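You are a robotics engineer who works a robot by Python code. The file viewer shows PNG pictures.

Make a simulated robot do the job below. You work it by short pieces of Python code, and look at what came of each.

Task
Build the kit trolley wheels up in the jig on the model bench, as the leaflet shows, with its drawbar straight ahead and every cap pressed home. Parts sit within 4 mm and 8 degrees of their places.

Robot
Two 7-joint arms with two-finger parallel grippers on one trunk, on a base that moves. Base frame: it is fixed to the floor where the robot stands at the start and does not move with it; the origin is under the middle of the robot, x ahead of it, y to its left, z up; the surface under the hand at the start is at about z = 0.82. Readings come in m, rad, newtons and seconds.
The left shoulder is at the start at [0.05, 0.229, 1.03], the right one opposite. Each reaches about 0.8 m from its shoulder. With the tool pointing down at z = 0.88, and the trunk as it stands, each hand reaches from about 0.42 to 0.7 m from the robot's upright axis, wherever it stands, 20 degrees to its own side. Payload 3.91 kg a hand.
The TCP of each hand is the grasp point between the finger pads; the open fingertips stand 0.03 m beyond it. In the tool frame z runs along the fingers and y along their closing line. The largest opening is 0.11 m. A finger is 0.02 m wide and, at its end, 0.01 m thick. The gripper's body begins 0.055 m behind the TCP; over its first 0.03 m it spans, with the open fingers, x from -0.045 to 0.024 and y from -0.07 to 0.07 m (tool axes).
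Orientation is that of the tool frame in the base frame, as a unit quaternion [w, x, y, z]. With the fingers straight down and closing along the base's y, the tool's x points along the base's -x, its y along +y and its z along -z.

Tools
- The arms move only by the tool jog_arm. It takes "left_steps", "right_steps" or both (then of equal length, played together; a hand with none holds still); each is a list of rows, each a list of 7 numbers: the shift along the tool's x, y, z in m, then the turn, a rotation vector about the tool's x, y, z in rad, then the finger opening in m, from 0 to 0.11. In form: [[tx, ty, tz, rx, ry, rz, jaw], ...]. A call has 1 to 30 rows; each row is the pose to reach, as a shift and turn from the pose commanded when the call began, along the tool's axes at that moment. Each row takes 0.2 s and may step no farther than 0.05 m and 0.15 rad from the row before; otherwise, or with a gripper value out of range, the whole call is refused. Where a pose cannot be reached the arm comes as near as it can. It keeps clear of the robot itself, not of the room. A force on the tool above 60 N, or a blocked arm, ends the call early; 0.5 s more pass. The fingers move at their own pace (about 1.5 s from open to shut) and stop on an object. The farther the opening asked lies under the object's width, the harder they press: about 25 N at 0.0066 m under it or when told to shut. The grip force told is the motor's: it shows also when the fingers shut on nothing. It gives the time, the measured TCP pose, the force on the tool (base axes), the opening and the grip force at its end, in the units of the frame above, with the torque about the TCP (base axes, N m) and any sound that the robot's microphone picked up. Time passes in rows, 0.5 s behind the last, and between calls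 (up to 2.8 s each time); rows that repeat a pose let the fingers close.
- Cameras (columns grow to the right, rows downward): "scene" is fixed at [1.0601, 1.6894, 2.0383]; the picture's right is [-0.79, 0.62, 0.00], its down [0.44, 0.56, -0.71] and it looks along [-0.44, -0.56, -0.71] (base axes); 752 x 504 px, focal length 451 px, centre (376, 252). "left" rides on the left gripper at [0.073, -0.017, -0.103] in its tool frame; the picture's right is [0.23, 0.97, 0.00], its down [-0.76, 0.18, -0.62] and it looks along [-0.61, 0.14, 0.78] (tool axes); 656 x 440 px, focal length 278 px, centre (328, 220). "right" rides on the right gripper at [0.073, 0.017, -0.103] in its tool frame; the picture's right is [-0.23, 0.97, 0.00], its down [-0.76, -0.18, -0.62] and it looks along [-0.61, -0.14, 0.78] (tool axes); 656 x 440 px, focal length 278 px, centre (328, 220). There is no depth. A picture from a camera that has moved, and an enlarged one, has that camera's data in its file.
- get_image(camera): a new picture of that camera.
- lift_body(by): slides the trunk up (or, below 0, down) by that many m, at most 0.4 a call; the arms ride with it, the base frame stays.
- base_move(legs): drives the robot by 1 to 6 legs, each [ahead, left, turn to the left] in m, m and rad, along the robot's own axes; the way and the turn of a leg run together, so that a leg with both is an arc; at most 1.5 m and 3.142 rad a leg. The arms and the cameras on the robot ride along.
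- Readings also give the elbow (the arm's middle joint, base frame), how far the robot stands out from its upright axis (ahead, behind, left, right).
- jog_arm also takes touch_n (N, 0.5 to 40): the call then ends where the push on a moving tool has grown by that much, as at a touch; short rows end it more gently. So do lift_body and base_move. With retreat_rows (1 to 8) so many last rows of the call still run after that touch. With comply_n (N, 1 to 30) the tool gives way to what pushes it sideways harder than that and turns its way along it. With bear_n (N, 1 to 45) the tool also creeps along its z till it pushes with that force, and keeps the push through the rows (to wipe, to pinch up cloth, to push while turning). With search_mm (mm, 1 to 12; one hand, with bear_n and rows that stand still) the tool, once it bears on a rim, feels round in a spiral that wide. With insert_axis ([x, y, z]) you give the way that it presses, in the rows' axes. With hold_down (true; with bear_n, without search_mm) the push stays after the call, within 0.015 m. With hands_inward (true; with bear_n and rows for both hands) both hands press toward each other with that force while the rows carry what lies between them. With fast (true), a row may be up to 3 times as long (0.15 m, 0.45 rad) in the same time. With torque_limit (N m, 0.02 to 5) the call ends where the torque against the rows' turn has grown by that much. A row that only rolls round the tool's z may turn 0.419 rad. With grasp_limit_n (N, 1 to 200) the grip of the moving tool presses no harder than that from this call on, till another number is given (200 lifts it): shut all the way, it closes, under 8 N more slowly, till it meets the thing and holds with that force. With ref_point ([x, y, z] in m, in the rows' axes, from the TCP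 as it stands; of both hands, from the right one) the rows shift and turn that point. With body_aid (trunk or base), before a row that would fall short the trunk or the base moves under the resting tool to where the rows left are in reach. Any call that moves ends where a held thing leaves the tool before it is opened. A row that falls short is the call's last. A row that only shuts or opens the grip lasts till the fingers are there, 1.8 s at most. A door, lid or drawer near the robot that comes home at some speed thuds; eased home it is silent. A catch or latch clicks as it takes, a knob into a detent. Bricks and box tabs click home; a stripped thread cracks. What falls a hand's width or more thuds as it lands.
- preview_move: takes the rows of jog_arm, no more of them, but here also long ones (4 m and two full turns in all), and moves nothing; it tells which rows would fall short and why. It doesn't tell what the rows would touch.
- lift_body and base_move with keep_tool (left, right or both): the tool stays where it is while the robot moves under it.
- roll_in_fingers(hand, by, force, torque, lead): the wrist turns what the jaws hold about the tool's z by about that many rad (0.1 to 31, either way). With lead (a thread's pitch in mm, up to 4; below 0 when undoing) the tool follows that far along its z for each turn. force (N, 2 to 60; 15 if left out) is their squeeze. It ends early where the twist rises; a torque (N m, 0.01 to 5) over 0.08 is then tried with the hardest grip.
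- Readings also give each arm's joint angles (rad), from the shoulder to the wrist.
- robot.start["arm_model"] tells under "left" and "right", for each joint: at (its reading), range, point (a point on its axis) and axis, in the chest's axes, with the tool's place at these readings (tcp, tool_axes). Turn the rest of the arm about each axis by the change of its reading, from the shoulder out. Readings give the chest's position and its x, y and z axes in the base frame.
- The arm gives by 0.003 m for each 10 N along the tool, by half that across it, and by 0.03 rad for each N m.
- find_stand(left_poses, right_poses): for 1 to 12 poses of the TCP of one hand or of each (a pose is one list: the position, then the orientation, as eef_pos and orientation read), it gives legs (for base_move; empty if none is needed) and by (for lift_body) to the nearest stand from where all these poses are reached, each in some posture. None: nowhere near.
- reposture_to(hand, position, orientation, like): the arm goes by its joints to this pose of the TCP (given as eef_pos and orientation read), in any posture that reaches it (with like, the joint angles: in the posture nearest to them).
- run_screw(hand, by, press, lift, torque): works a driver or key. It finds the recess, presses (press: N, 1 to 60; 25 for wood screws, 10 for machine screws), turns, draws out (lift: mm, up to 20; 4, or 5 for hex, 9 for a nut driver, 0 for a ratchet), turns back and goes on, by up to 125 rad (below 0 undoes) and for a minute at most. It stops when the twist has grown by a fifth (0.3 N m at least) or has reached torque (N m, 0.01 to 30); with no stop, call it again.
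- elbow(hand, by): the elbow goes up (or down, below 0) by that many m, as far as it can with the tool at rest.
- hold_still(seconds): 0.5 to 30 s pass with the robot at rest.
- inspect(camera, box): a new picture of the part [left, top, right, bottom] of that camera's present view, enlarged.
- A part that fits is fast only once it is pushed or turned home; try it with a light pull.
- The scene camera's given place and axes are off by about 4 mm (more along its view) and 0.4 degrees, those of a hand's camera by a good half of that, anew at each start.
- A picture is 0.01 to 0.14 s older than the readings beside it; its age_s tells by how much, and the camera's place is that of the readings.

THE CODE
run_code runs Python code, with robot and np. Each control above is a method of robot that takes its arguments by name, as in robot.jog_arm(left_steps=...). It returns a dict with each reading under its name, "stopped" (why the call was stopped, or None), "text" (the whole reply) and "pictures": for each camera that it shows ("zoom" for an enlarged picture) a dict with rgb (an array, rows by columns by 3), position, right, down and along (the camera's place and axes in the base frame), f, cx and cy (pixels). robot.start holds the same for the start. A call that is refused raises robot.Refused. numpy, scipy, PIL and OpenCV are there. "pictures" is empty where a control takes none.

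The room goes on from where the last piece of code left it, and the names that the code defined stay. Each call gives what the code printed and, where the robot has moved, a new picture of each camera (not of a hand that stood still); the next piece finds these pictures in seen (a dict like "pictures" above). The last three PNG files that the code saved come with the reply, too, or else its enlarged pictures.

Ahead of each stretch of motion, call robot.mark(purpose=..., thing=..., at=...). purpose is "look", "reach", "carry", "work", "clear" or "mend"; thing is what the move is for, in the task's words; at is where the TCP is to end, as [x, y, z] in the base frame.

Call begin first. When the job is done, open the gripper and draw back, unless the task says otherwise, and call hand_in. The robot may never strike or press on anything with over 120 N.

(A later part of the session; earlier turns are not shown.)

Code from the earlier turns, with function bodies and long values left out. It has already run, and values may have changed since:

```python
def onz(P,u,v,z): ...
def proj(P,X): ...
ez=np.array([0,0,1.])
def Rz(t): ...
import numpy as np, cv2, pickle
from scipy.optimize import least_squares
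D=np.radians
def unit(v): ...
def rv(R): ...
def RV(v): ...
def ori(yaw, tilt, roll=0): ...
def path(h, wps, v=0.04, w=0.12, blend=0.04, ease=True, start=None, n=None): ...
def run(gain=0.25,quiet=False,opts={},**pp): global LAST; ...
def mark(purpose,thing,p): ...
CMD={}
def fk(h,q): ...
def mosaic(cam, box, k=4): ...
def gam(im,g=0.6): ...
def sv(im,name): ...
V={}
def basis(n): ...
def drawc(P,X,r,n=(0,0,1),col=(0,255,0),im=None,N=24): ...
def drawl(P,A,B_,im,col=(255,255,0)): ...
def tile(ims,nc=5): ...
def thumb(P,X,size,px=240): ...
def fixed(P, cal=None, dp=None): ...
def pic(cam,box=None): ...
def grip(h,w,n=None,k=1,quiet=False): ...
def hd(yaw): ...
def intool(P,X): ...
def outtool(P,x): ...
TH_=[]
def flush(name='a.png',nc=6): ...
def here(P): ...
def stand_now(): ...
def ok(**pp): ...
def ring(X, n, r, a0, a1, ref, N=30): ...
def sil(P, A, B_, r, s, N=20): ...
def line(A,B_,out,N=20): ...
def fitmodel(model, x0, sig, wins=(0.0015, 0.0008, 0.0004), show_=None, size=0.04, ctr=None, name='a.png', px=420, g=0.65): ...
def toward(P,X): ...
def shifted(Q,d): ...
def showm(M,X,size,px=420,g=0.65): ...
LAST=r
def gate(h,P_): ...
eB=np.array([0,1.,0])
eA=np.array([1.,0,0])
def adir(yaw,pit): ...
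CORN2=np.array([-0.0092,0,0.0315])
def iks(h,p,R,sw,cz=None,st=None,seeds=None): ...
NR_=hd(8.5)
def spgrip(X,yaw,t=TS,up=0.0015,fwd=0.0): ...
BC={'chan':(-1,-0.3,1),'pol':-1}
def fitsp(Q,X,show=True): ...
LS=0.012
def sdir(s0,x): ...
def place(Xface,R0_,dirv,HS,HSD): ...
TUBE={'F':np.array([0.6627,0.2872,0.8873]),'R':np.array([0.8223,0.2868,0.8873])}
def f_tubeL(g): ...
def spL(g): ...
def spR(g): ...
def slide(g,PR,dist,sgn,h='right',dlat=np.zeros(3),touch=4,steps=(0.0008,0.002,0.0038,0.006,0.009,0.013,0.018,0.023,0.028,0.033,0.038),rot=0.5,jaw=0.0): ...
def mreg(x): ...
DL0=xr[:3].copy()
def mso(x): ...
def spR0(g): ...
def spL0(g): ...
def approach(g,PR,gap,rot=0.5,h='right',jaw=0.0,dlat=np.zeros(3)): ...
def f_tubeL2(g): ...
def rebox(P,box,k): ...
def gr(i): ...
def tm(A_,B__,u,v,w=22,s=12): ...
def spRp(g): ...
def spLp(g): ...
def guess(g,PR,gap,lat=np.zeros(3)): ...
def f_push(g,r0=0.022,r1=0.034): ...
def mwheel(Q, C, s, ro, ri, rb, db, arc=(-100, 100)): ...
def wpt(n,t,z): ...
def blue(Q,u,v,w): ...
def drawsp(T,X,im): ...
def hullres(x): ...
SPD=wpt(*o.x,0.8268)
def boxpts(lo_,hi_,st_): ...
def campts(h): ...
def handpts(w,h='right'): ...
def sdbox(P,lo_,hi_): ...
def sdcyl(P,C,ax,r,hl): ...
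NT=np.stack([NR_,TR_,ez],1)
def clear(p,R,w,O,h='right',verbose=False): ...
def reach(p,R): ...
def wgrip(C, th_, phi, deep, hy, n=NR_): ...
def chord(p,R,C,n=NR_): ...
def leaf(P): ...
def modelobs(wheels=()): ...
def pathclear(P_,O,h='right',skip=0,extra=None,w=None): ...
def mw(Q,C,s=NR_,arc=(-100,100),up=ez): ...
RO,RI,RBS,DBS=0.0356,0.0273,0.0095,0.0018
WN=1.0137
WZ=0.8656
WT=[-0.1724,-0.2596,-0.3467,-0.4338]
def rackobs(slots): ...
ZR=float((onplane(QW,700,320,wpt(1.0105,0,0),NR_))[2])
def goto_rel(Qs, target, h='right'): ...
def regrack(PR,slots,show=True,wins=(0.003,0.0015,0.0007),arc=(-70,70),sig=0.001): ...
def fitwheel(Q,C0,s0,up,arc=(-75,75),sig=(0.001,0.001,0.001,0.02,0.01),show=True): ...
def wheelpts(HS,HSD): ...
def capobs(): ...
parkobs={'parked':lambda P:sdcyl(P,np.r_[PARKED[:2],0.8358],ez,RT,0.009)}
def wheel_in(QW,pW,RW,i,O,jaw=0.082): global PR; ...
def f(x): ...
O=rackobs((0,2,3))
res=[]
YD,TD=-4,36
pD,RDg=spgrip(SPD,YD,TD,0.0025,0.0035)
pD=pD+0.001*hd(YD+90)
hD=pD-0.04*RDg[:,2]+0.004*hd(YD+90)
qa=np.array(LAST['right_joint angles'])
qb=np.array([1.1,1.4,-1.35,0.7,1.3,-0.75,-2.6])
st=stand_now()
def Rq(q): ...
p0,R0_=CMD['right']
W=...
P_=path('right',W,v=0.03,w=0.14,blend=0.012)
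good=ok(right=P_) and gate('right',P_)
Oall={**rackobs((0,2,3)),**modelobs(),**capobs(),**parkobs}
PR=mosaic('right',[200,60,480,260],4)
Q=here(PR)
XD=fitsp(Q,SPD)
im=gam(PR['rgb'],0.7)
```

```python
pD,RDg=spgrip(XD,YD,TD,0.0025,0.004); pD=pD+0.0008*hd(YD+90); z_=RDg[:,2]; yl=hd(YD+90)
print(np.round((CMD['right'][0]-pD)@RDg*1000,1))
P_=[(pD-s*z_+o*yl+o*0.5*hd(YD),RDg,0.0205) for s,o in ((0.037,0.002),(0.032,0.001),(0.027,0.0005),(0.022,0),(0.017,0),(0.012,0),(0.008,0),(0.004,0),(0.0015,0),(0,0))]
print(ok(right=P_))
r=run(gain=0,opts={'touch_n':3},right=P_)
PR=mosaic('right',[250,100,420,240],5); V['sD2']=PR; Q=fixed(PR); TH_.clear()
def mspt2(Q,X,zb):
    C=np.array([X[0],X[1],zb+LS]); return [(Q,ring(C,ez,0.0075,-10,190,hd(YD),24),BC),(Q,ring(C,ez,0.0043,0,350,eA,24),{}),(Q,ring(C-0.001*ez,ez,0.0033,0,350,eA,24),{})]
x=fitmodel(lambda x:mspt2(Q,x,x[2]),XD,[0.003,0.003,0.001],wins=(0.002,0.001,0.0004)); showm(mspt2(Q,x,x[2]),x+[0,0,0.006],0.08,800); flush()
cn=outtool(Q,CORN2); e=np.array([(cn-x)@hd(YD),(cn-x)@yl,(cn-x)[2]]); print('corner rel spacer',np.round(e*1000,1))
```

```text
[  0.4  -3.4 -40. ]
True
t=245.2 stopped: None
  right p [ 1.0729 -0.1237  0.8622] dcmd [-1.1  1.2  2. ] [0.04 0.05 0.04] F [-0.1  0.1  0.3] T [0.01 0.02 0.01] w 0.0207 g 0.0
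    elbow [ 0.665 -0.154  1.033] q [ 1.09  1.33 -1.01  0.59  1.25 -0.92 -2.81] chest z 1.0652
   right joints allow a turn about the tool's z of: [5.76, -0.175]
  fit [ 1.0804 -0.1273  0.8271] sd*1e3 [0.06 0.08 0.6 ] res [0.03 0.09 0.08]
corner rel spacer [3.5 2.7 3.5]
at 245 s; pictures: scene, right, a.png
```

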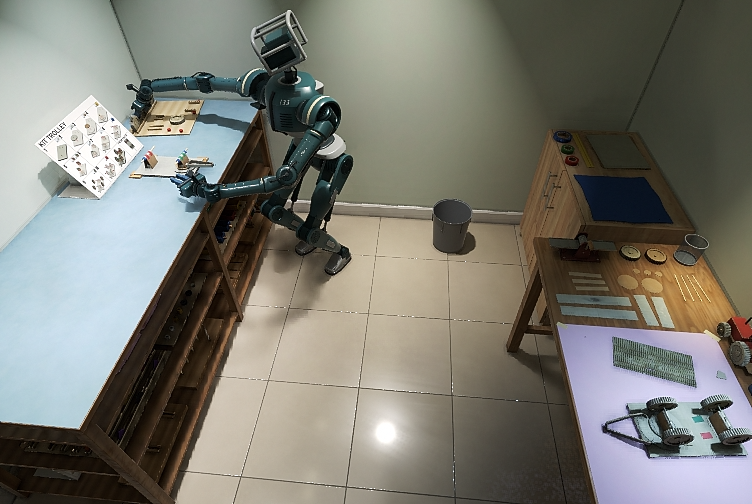

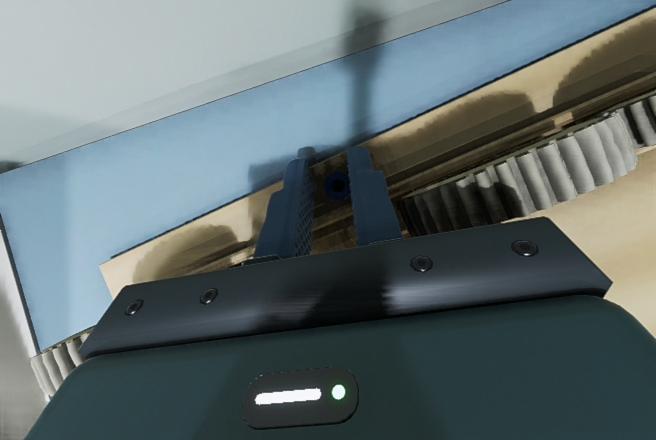

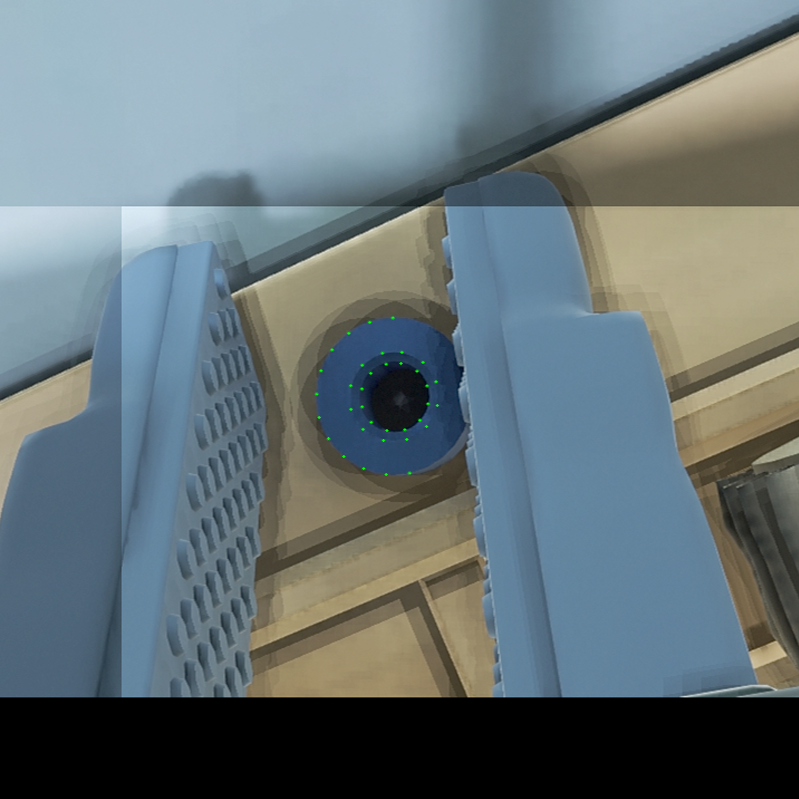

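```python
Qs=shifted(Q,XD-np.r_[x[:2],0.8268]*1-[0,0,x[2]-0.8268]); pc,Rc=Qs['tcp']
for uv in ((470,493),(260,577)):
    T=thumb(Q,x+[0,0,0.006],0.08,800); T=shifted(T,Qs['position']-Q['position']); print('rail back edge',np.round(onz(T,*uv,ZR)@NT,4))
O=rackobs((0,2,3)); O['rear rail']=lambda P:sdbox(P@NT,[1.0335,-0.472,0.8],[1.0386,-0.130,ZR])
for df,dl,dz in ((0,0,0),(0,-0.0015,-0.002),(-0.001,-0.0015,-0.002),(-0.0015,-0.001,-0.0015),(-0.001,-0.001,-0.0025)):
    p=pc+df*hd(YD)+dl*yl+dz*ez; zz=np.linspace(0,0.012,49); T=(XD+zz[:,None]*ez-p)@Rc; m=(np.abs(T[:,0])<0.0097)&(T[:,2]<0.031)
    print(df,dl,dz,'contact from %.1f'%(zz[m].min()*1000),end=''); clear(p,Rc,0.0205,O,verbose=True)
```

```text
rail back edge [ 1.039  -0.2879  0.8412]
rail back edge [ 1.0395 -0.2661  0.8412]
0 0 0 contact from 7.5    [(np.float64(2.3), 'f+', 'rear rail'), (np.float64(3.2), 'body', 'w1'), (np.float64(4.5), 'f+', 'w3'), (np.float64(7.9), 'f-', 'rear rail')]
0 -0.0015 -0.002 contact from 5.5    [(np.float64(1.1), 'f+', 'rear rail'), (np.float64(3.0), 'f+', 'w3'), (np.float64(3.3), 'body', 'w1'), (np.float64(6.5), 'f-', 'rear rail')]
-0.001 -0.0015 -0.002 contact from 4.2    [(np.float64(0.4), 'f+', 'rear rail'), (np.float64(3.0), 'f+', 'w3'), (np.float64(3.9), 'body', 'w1'), (np.float64(5.7), 'f-', 'rear rail')]
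-0.0015 -0.001 -0.0015 contact from 4.0    [(np.float64(0.1), 'f+', 'rear rail'), (np.float64(3.6), 'f+', 'w3'), (np.float64(3.8), 'body', 'w1'), (np.float64(5.7), 'f-', 'rear rail')]
-0.001 -0.001 -0.0025 contact from 3.8    [(np.float64(0.5), 'f+', 'rear rail'), (np.float64(3.2), 'body', 'w1'), (np.float64(3.5), 'f+', 'w3'), (np.float64(5.5), 'f-', 'rear rail')]
at 245 s; pictures: none, as the robot has not moved
```

```python
Q=here(PR); p0,R0_=CMD['right']; p1=p0-0.0005*hd(YD)-0.0012*yl-0.002*ez
r=run(gain=0,opts={'touch_n':2.5},right=[(p0+(p1-p0)*t,R0_,0.0205) for t in (0.5,1.0)])
r=grip('right',0.0,15)
PR=mosaic('right',[280,130,390,230],6); V['sD3']=PR; Q=here(PR); TH_.clear()
X0=np.r_[x[:2],0.8268]; X0=X0-(intool(Q,X0)[1])*Q['tcp'][1][:,1]
def f(x):
    y=Q['tcp'][1][:,1]; s=sdir(-ez,x[3]*y); C=x[:3]
    return [(Q,ring(C,s,0.0075,-55,55,hd(YD),20),BC),(Q,ring(C,s,0.0043,0,350,eA,24),{}),(Q,ring(C+LS*s,s,0.0075,-50,50,-hd(YD),20),BC)]
xx=fitmodel(f,np.r_[X0[:2],0.8388,0],[0.002,0.002,0.0006,0.02],wins=(0.0015,0.0007,0.0004)); showm(f(xx),xx[:3],0.04,700); flush()
HS=intool(Q,xx[:3]); HSD=Q['tcp'][1].T@sdir(-ez,xx[3]*Q['tcp'][1][:,1]); print(HS,HSD)
```

```text
t=245.9 stopped: None
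  right p [ 1.0739 -0.1259  0.8599] dcmd [ 1.4 -0.6  0.4] [-0.    0.04 -0.04] F [ 0.2 -0.9  0.3] T [-0.01  0.01 -0.01] w 0.0207 g 0.1
    elbow [ 0.663 -0.156  1.029] q [ 1.08  1.33 -1.01  0.58  1.25 -0.92 -2.82] chest z 1.0652
   right joints allow a turn about the tool's z of: [5.76, -0.175]
t=246.7 stopped: None
  right p [ 1.0739 -0.1258  0.8599] dcmd [ 1.4 -0.5  0.4] [-0.    0.04 -0.04] F [ 0.8 -0.7 -0.6] T [ 0.01 -0.04  0.  ] w 0.0141 g 14.2
    elbow [ 0.663 -0.156  1.029] q [ 1.08  1.33 -1.01  0.58  1.25 -0.92 -2.82] chest z 1.0652
   right joints allow a turn about the tool's z of: [5.76, -0.175]
  fit [ 1.0807 -0.1263  0.839  -0.0121] sd*1e3 [0.08 0.08 0.53 7.71] res [0.05 0.1  0.11]
[-0.00643635 -0.00028096  0.02130983] [-0.59783129 -0.00086159  0.80162149]
at 247 s; pictures: scene, right, a.png
```

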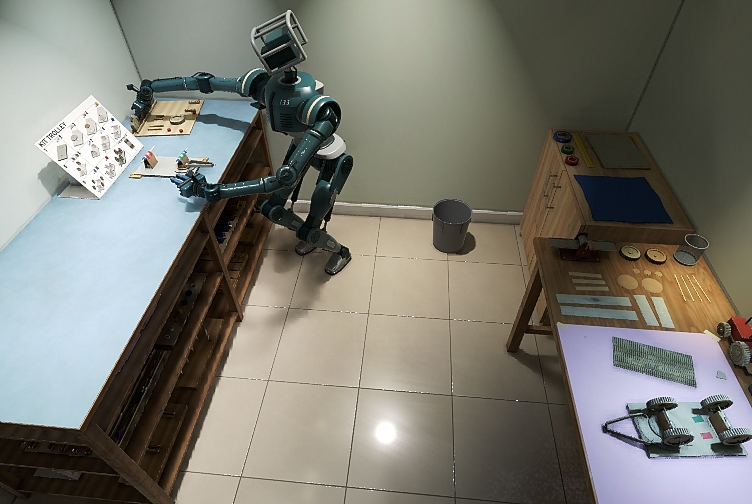

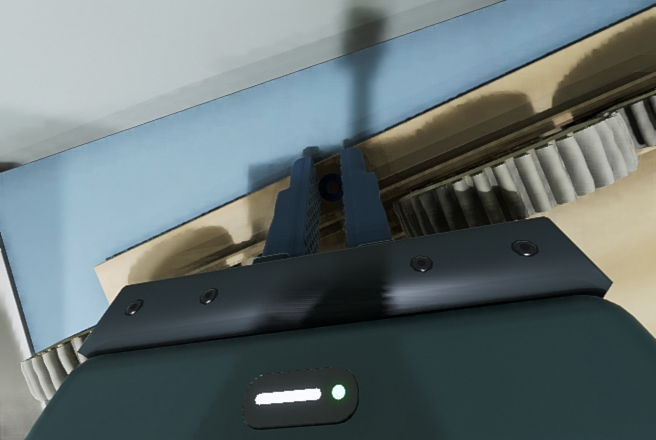

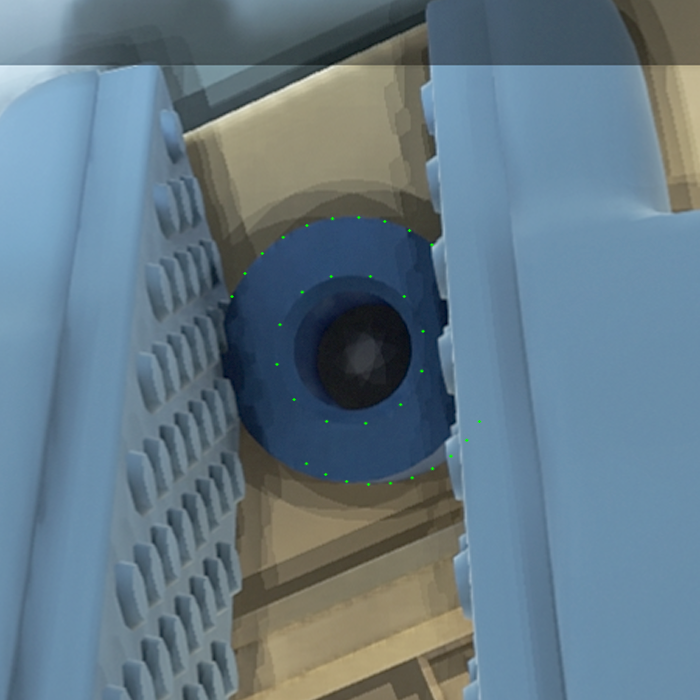

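```python
HS[1]=0.0; HSD=unit(np.array([-np.sin(D(36.2)),0,np.cos(D(36.2))]))
def sppts(HS,HSD):
    e1,e2=basis(HSD); return np.array([HS+d*HSD+0.0075*(np.cos(a)*e1+np.sin(a)*e2) for a in np.linspace(0,6.28,16) for d in (0,0.012)])
pf,Rf=place([0.8223,0.2117-0.021,0.8872],ori(-90,-(90-36)),hd(90.1),HS,HSD)
p0,R0_=CMD['right']
W=[(p0+0.026*ez+0.002*yl,None),(p0+0.075*ez-0.06*hd(YD)+0.005*yl,None),(np.array([0.89,0.02,0.965]),RV(0.5*rv(Rf@R0_.T))@R0_),(pf+[0.006,-0.03,0.025],Rf),(pf,Rf)]
P_=[(p0+0.003*ez,R0_,0.0)]+path('right',W,v=0.032,w=0.135,blend=0.012); good=ok(right=P_) and gate('right',P_); print(len(P_),good)
c=pathclear(P_,Oall,extra=sppts(HS,HSD),w=0.0141); pathclear(P_,Oall,extra=sppts(HS,HSD),w=0.0141,skip=4)
```

```text
model right rows 23 elbow min b -0.233 min z 1.03 margin 0.21 err 0.0000 [ 1.01  1.57 -1.19  1.58  2.35 -0.71 -1.03]
23 True
  clear [(3.2, 0, 'part', 'tray'), (3.9, 0, 'f+', 'rear rail'), (4.6, 0, 'part', 'rear rail'), (4.7, 0, 'f+', 'w3'), (5.1, 0, 'f+', 'tray'), (5.1, 0, 'f-', 'tray')]
  clear [(9.5, 22, 'part', 'axleR'), (11.3, 22, 'f-', 'axleR'), (11.4, 22, 'f+', 'axleR'), (34.3, 4, 'f+', 'w3'), (34.6, 22, 'f+', 'plate'), (34.6, 22, 'f-', 'plate')]
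at 247 s; pictures: scene
```

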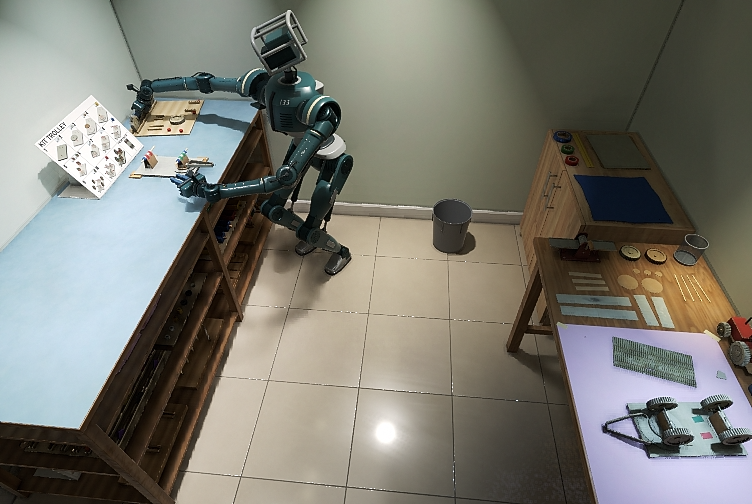

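```python
mark('carry','blue spacer',pf+0.053*eB); r=run(gain=0,right=P_)
PL=mosaic('left',[360,80,469,135],6); V['sD4l']=PL
PR=mosaic('right',[270,130,400,250],6); V['sD4']=PR
sv(tile([gam(PR['rgb'],0.7),gam(PL['rgb'],0.7)],2),'a.png')
```

```text
t=251.7 stopped: None
  right p [0.8199 0.1695 0.8936] dcmd [-2.4 -0.2 -1. ] [-0.15  0.05 -0.08] F [ 0.   0.1 -0.3] T [ 0.01 -0.03 -0.03] w 0.0141 g 14.3
    elbow [ 0.637 -0.218  1.06 ] q [ 0.94  1.58 -1.12  1.58  2.35 -0.71 -1.03] chest z 1.0609
   right joints allow a turn about the tool's z of: [4.014, -1.92]
at 252 s; pictures: scene, right, a.png
```

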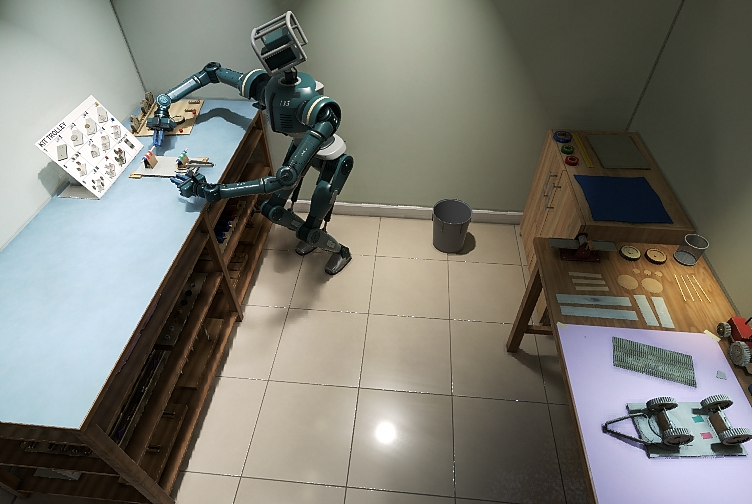

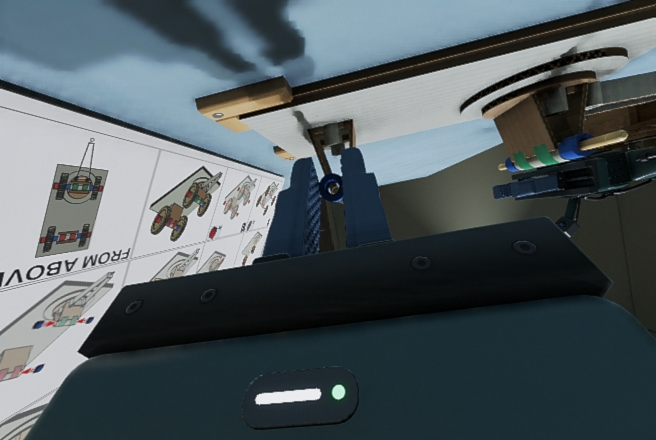

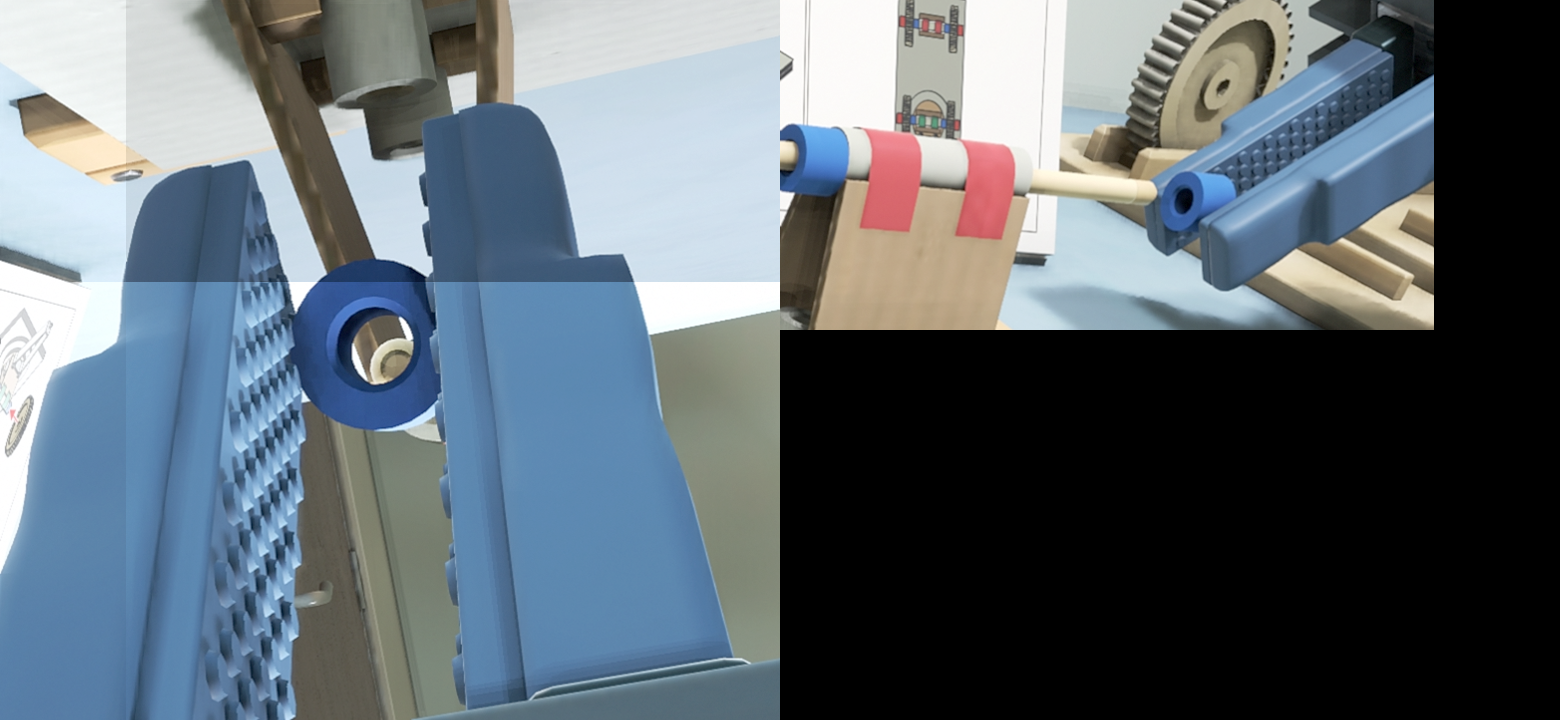

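```python
def align(PR,PL,ax,side,tipb,feats,partR,partL,sigH=(0.0003,0.0002,0.0003,0.008),yaw0=0,sy=0.01,wins=(0.002,0.001,0.0005,0.0004),size=0.07,x0=None,px=700,seeds=None,ctr=None):
    QR0,QL0=fixed(PR),(fixed(PL) if PL is not None else None); T=TUBE[ax]
    def geo(x):
        QR=shifted(QR0,x[0:3]); QL=shifted(QL0,x[3:6]) if QL0 else None
        d=hd(90+np.degrees(x[6])); E=T+side*0.028*d
        da=hd(90+np.degrees(x[6]+x[7])); da=unit(da+side*x[15]*ez); tip=T+[x[9],0,-0.0003]+side*x[8]*da
        C=outtool(QR,HS+x[10:13]); s=QR['tcp'][1]@RV(np.array([x[14],x[13],0]))@HSD
        return dict(QR=QR,QL=QL,d=d,E=E,da=da,tip=tip,C=C,s=s,T=T,side=side)
    def model(x):
        g=geo(x); return feats(g)+partR(g)+(partL(g) if QL0 else [])
    xi=np.r_[np.zeros(3),DL0,yaw0,0,abs(tipb-T[1]),0,np.zeros(6)] if x0 is None else np.r_[x0,np.zeros(16-len(x0))]
    sig=np.r_[[0.0012]*3,[0.0008]*3,sy,0.004,0.0015,0.00015,sigH[:3],sigH[3],0.004,0.002]
    if seeds:
        def fs(y):
            g=geo(xi+y*sig*np.r_[[2]*3,[1]*13]); return np.r_[np.concatenate([(proj(g[c],fn(g))-uv)/1.5 for c,fn,uv in seeds]),y]
        xi=xi+least_squares(fs,np.zeros(16)).x*sig*np.r_[[2]*3,[1]*13]
    x=fitmodel(model,xi,sig,wins=wins); g=geo(x)
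    showm(model(x),(g['tip']+g['C'])/2-side*0.012*eB if ctr is None else ctr(g),size,px)
    v=g['C']-g['tip']; along=v@g['da']; lat=v-along*g['da']
    print('  gap %.2f mm  lateral a %.2f z %.2f  axis err deg'%(along*1000,lat[0]*1000,lat[2]*1000),np.round(np.degrees(np.cross(g['s'],g['da'])),2),'tip b %.4f'%g['tip'][1],'tube yaw %.2f'%np.degrees(x[6]))
    g['x']=x; g['lat']=lat; g['gap']=along; return g
def f_thru(g):
    QR,QL,E,d,tip,da,T=g['QR'],g['QL'],g['E'],g['d'],g['tip'],g['da'],g['T']
    M=[(QR,ring(tip,da,0.0016,0,350,eA,20),{}),(QR,ring(tip+0.0025*da,da,0.003,-20,70,eA,12),{})]
    M+=[(QL,sil(QL,tip+0.006*da,tip+0.03*da,0.003,s,16),{}) for s in (1,-1)]+[(QL,ring(tip+0.0025*da,da,0.003,-60,60,toward(QL,tip),10),{})]
    return M+f_tubeL(g)[:2]
def spRt(g):
    Q,C,s=g['QR'],g['C'],g['s']
    return [(Q,ring(C,s,0.0075,-60,40,-ez,14),BC),(Q,ring(C,s,0.0075,-20,50,ez,14),BC),(Q,ring(C,s,0.0043,0,350,ez,24),{}),(Q,ring(C+(LS-0.001)*s,s,0.0033,-20,70,eA,12),{'pol':-1})]
TH_.clear()
sd=[('QR',lambda g:g['tip'],(395,365)),('QR',lambda g:g['C'],(374,345)),('QL',lambda g:g['C']+LS*g['s'],(404,201)),('QL',lambda g:g['tip'],(375,191)),('QL',lambda g:g['E'],(238,177))]
g=align(PR,PL,'R',-1,0.2117,f_thru,spRt,spLp,sigH=(0.0004,0.0004,0.0004,0.008),size=0.05,px=850,sy=0.004,wins=(0.0008,0.0005,0.0003),seeds=sd[:4],ctr=lambda g:g['tip']); flush(nc=2)
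```

```text
fit [-0.     -0.0015 -0.     -0.0001  0.0016  0.0008 -0.0024 -0.0019  0.0745  0.     -0.0001 -0.0003  0.0001  0.0106  0.0033 -0.0019] sd*1e3 [0.32 0.42 0.1  0.53 0.48 0.16 3.65 3.42 0.29 0.14 0.16 0.05 0.26 4.95 3.5  1.29] res [0.09 0.04 0.13 0.14 0.11 0.13 0.15 0.03 0.03 0.07 0.03 0.06 0.06 0.16 0.11]
  gap -22.03 mm  lateral a -0.42 z -0.91  axis err deg [ 0.63 -0.   -0.09] tip b 0.2106 tube yaw -0.14
at 252 s; pictures: a.png
```

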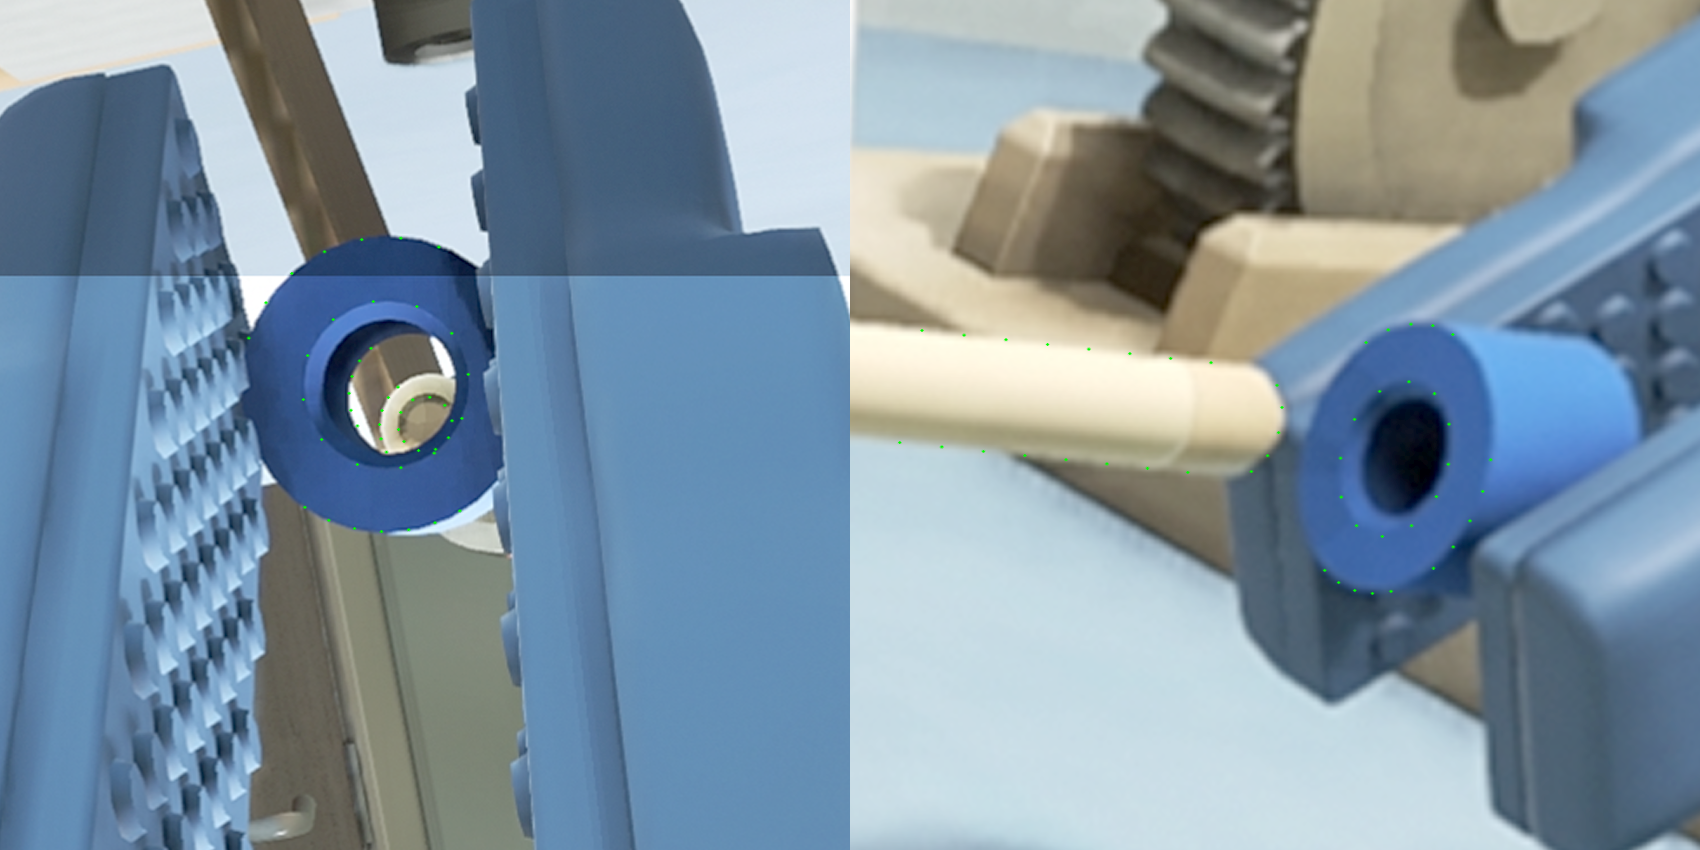

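```python
mark('work','blue spacer',CMD['right'][0]+0.055*eB)
r=slide(g,PR,0.019,1,dlat=np.array([0,0,0.0002]),touch=2.5,steps=(0.002,0.0055,0.009,0.0115,0.0135,0.016))
PL=mosaic('left',[340,80,449,135],6); V['sD5l']=PL
PR=mosaic('right',[270,130,400,250],6); V['sD5']=PR
sv(tile([gam(PR['rgb'],0.7),np.vstack([gam(rebox(V['sD4l'],[340,80,449,135],6),0.7),gam(PL['rgb'],0.7)])],2),'a.png')
```

```text
t=253.5 stopped: None
  right p [0.8209 0.1867 0.8961] dcmd [-0.8 -1.2  1.8] [ 0.05 -0.05  0.2 ] F [ 0.6 -0.   0. ] T [ 0.    0.   -0.05] w 0.0141 g 14.6
    elbow [ 0.644 -0.204  1.049] q [ 0.96  1.52 -1.1   1.56  2.29 -0.71 -0.98] chest z 1.0608
   right joints allow a turn about the tool's z of: [4.014, -1.92]
at 254 s; pictures: scene, right, a.png
```

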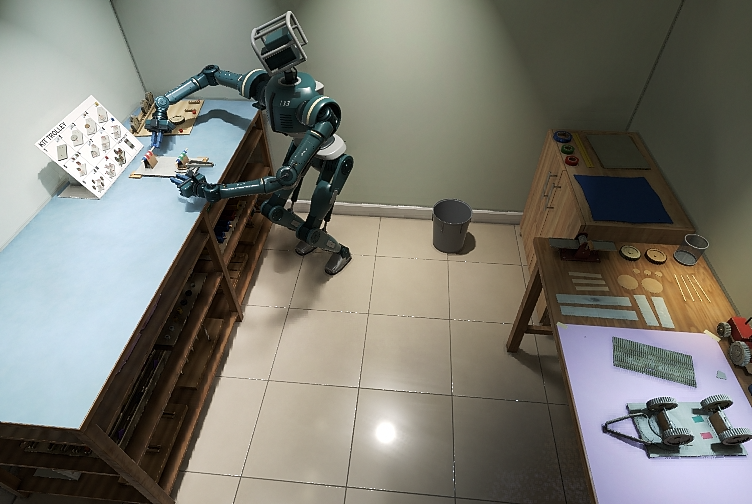

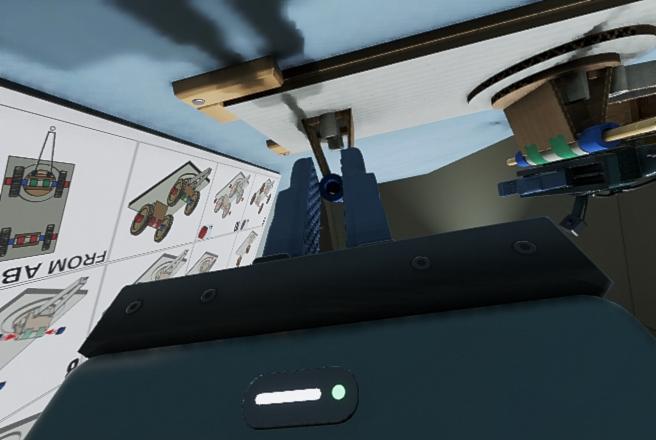

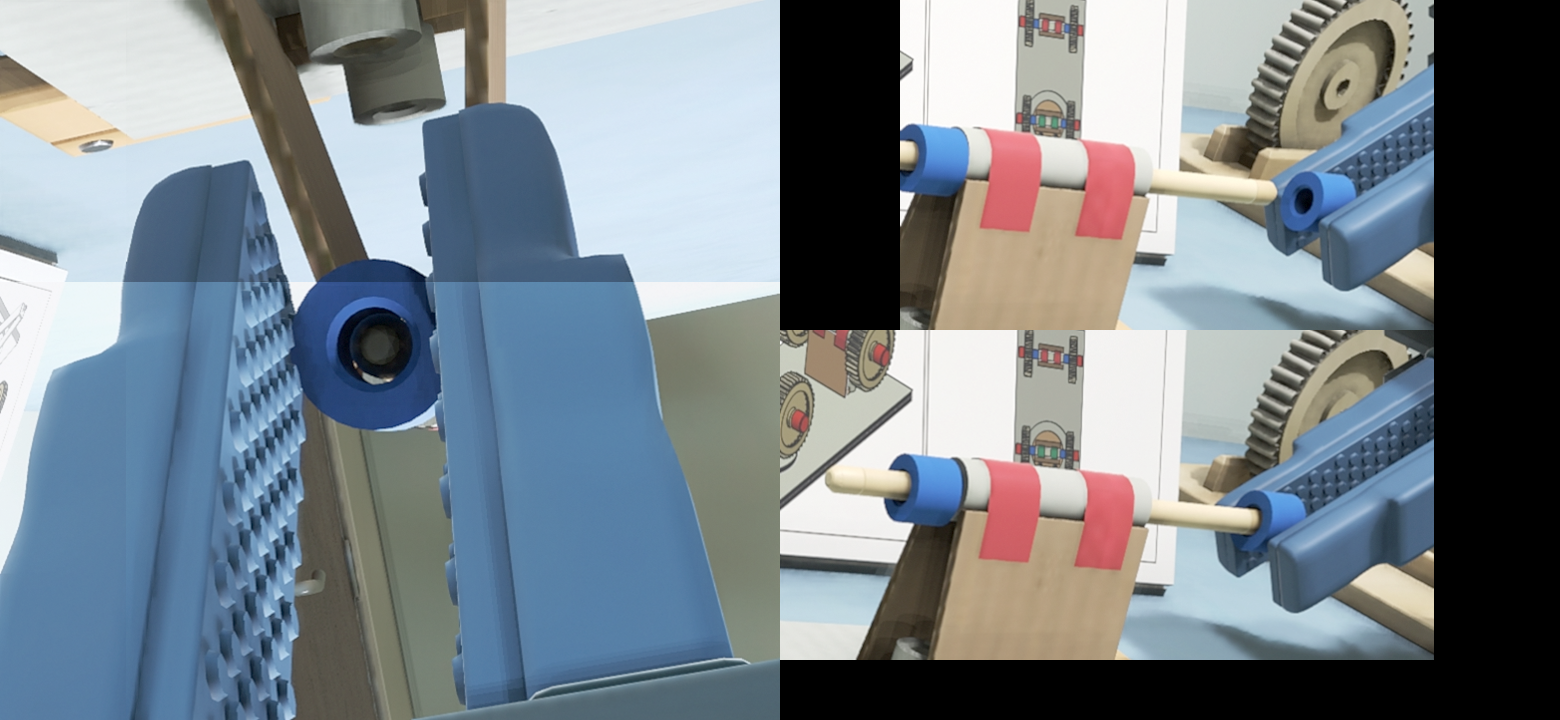

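```python
def f_in(g):
    QR,QL,E,d,tip,da,T=g['QR'],g['QL'],g['E'],g['d'],g['tip'],g['da'],g['T']
    return [(QR,ring(tip,da,0.0016,0,350,eA,20),{})]+[(QL,sil(QL,tip+0.016*da,tip+0.034*da,0.003,s,16),{}) for s in (1,-1)]+f_tubeL(g)[:2]
TH_.clear(); g0=g
sd=[('QR',lambda g:g['tip'],(379,346)),('QR',lambda g:g['C'],(374,345)),('QL',lambda g:g['C']+LS*g['s'],(473,191))]
x0=guess(g0,PR,-0.005); x0[8]-=0.0015
g=align(PR,PL,'R',-1,0.2121,f_in,lambda g:spRt(g)[:3],lambda g:[spLp(g)[i] for i in (0,1,3)],size=0.05,px=700,sy=0.004,wins=(0.0008,0.0005,0.0003),seeds=sd,x0=x0,ctr=lambda g:g['tip']); flush(nc=2)
rem=(g['E']-g['C'])@eB-LS; print('left',rem)
if 0.034<rem<0.041:
    g['lat']=np.clip(g['lat'],-0.0007,0.0007)
    r=slide(g,PR,rem-0.0015,1,touch=2.5,steps=(0.002,0.006,0.011,0.016,0.021,0.026,0.030,0.033))
    PL=mosaic('left',[340,80,449,135],6); V['sD6l']=PL; sv(gam(PL['rgb'],0.7),'b.png')
```

```text
fit [ 0.0016 -0.0028 -0.0005 -0.0005  0.0019  0.001  -0.001   0.0005  0.0732  0.0001 -0.0002 -0.0003  0.0002  0.0086  0.0038 -0.0008] sd*1e3 [0.34 0.4  0.12 0.53 0.49 0.16 3.7  3.48 1.36 0.14 0.13 0.05 0.21 5.7  3.86 1.37] res [0.06 0.09 0.1  0.14 0.08 0.03 0.03 0.05 0.11 0.04 0.08]
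  gap -5.14 mm  lateral a -0.00 z -0.00  axis err deg [-0.06  0.    0.02] tip b 0.2119 tube yaw -0.06
left 0.03831446568033699
t=255.7 stopped: None
  right p [0.8221 0.2251 0.895 ] dcmd [1.5 0.  0.4] [ 0.02 -0.04  0.04] F [0.4 0.2 0.4] T [ 0.03 -0.02 -0.02] w 0.0141 g 14.2
    elbow [ 0.656 -0.178  1.035] q [ 1.    1.42 -1.09  1.52  2.15 -0.72 -0.86] chest z 1.0608
   right joints allow a turn about the tool's z of: [3.84, -2.094]
at 256 s; pictures: scene, right, a.png, b.png
```

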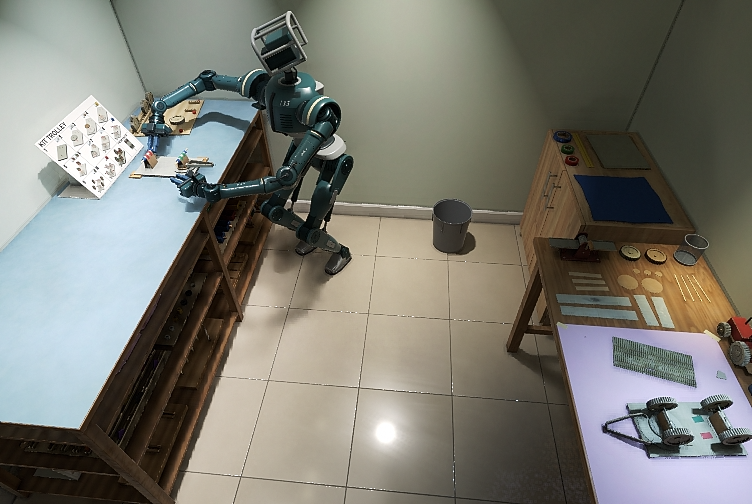

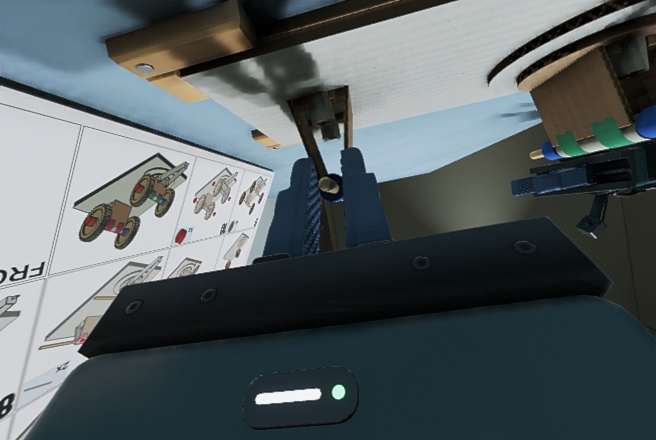

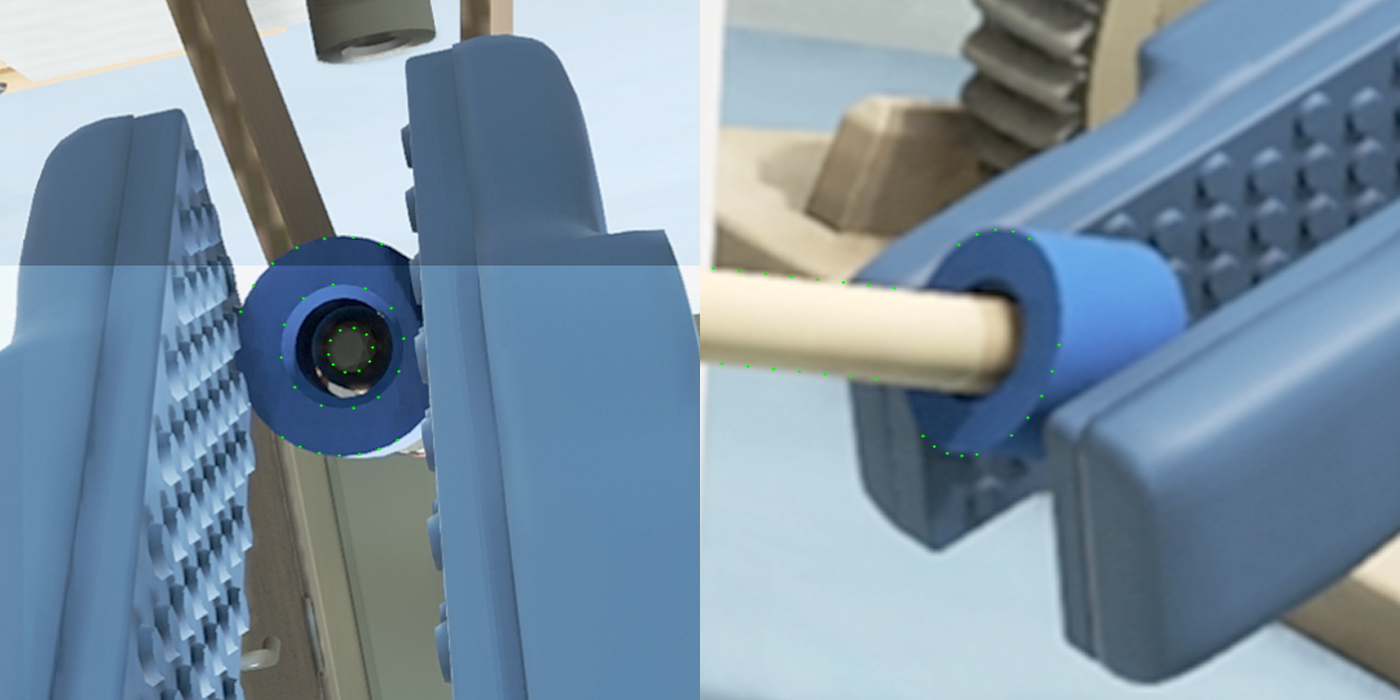

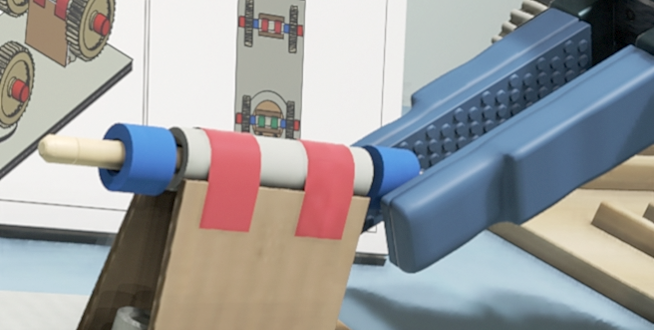

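```python
here(pic('right')); p0,R0_=CMD['right']
mark('clear','blue spacer',p0-0.035*R0_[:,2]); r=grip('right',0.024,quiet=True)
C1=wpt(WN+0.009,WT[0],WZ); pW,RW=wgrip(C1,48,8,0.013,0.003); hW=pW-0.038*RW[:,2]
print('chord',chord(pW,RW,C1)); clear(pW,RW,0.086,{**rackobs((2,3)),'leaf':leaf},verbose=True)
W=[(p0-0.042*R0_[:,2]+0.006*ez,None,0.026),(np.array([0.885,0.06,0.94]),RV(0.5*rv(RW@R0_.T))@R0_,0.086),(hW-0.03*RW[:,2],RW,0.086),(hW,RW,0.086)]
P_=path('right',W,v=0.035,w=0.12,blend=0.02); P_[1]=(P_[1][0],P_[1][1],0.026); P_[2]=(P_[2][0],P_[2][1],0.026)
good=ok(right=P_) and gate('right',P_); c=pathclear(P_,Oall)
if good and c>3:
    mark('reach','wheel',pW); r=run(gain=0,right=P_)
    PR=mosaic('right',[180,20,480,280],4); V['w2d']=PR; TH_.clear()
    Q0=fixed(PR)
    def f(x):
        Q=shifted(Q0,x[:3]); return mw(Q,wpt(x[3],x[4],WZ),adir(x[5],x[6]),arc=(-100,100))+[(Q,line(wpt(1.0069,WT[0]+0.02,0.8268),wpt(1.0069,WT[0]-0.06,0.8268),-NR_),{})]
    x=fitmodel(f,[0,0,0,WN+0.001,WT[0],D(8.7),0],[0.001]*3+[0.002,0.002,0.02,0.01],wins=(0.003,0.0015,0.0007)); showm(f(x),wpt(WN,WT[0],WZ),0.14,800); flush(); print(np.degrees(x[5:]))
```

```text
chord (np.float64(-8.0), np.float64(8.0))
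    [(np.float64(13.2), 'f+', 'front rail'), (np.float64(13.3), 'f+', 'rear rail'), (np.float64(22.6), 'f-', 'front rail'), (np.float64(22.9), 'f-', 'rear rail')]
  model right rows 17 elbow min b -0.265 min z 1.04 margin 0.66 err 0.0000 [ 0.84  1.56 -0.86  1.39  0.99 -1.05  0.74]
  clear [(3.4, 0, 'f-', 'tubeR'), (7.0, 0, 'f+', 'tubeR'), (8.2, 0, 'f-', 'axleR'), (11.7, 1, 'f+', 'axleR'), (12.4, 0, 'f+', 'bearerR'), (12.4, 0, 'f-', 'bearerR')]
t=260.1 stopped: None
  right p [ 0.9977 -0.0183  0.9152] dcmd [1.3 0.5 2.6] [-0.4  -0.16  0.36] F [ 0.6 -0.  -0.2] T [-0.02 -0.02  0.02] w 0.0862 g 0.0
    elbow [ 0.639 -0.211  1.061] q [ 0.84  1.55 -0.85  1.36  0.98 -1.05  0.72] chest z 1.0624
   right joints allow a turn about the tool's z of: [2.269, -3.665]
  fit [ 0.0004  0.0002 -0.0007  1.0138 -0.1729  0.1735 -0.0031] sd*1e3 [0.22 0.88 0.13 0.2  0.9  8.56 7.41] res [0.09 0.21 0.14 0.06]
[ 9.93851972 -0.17605126]
at 260 s; pictures: scene, right, a.png
```

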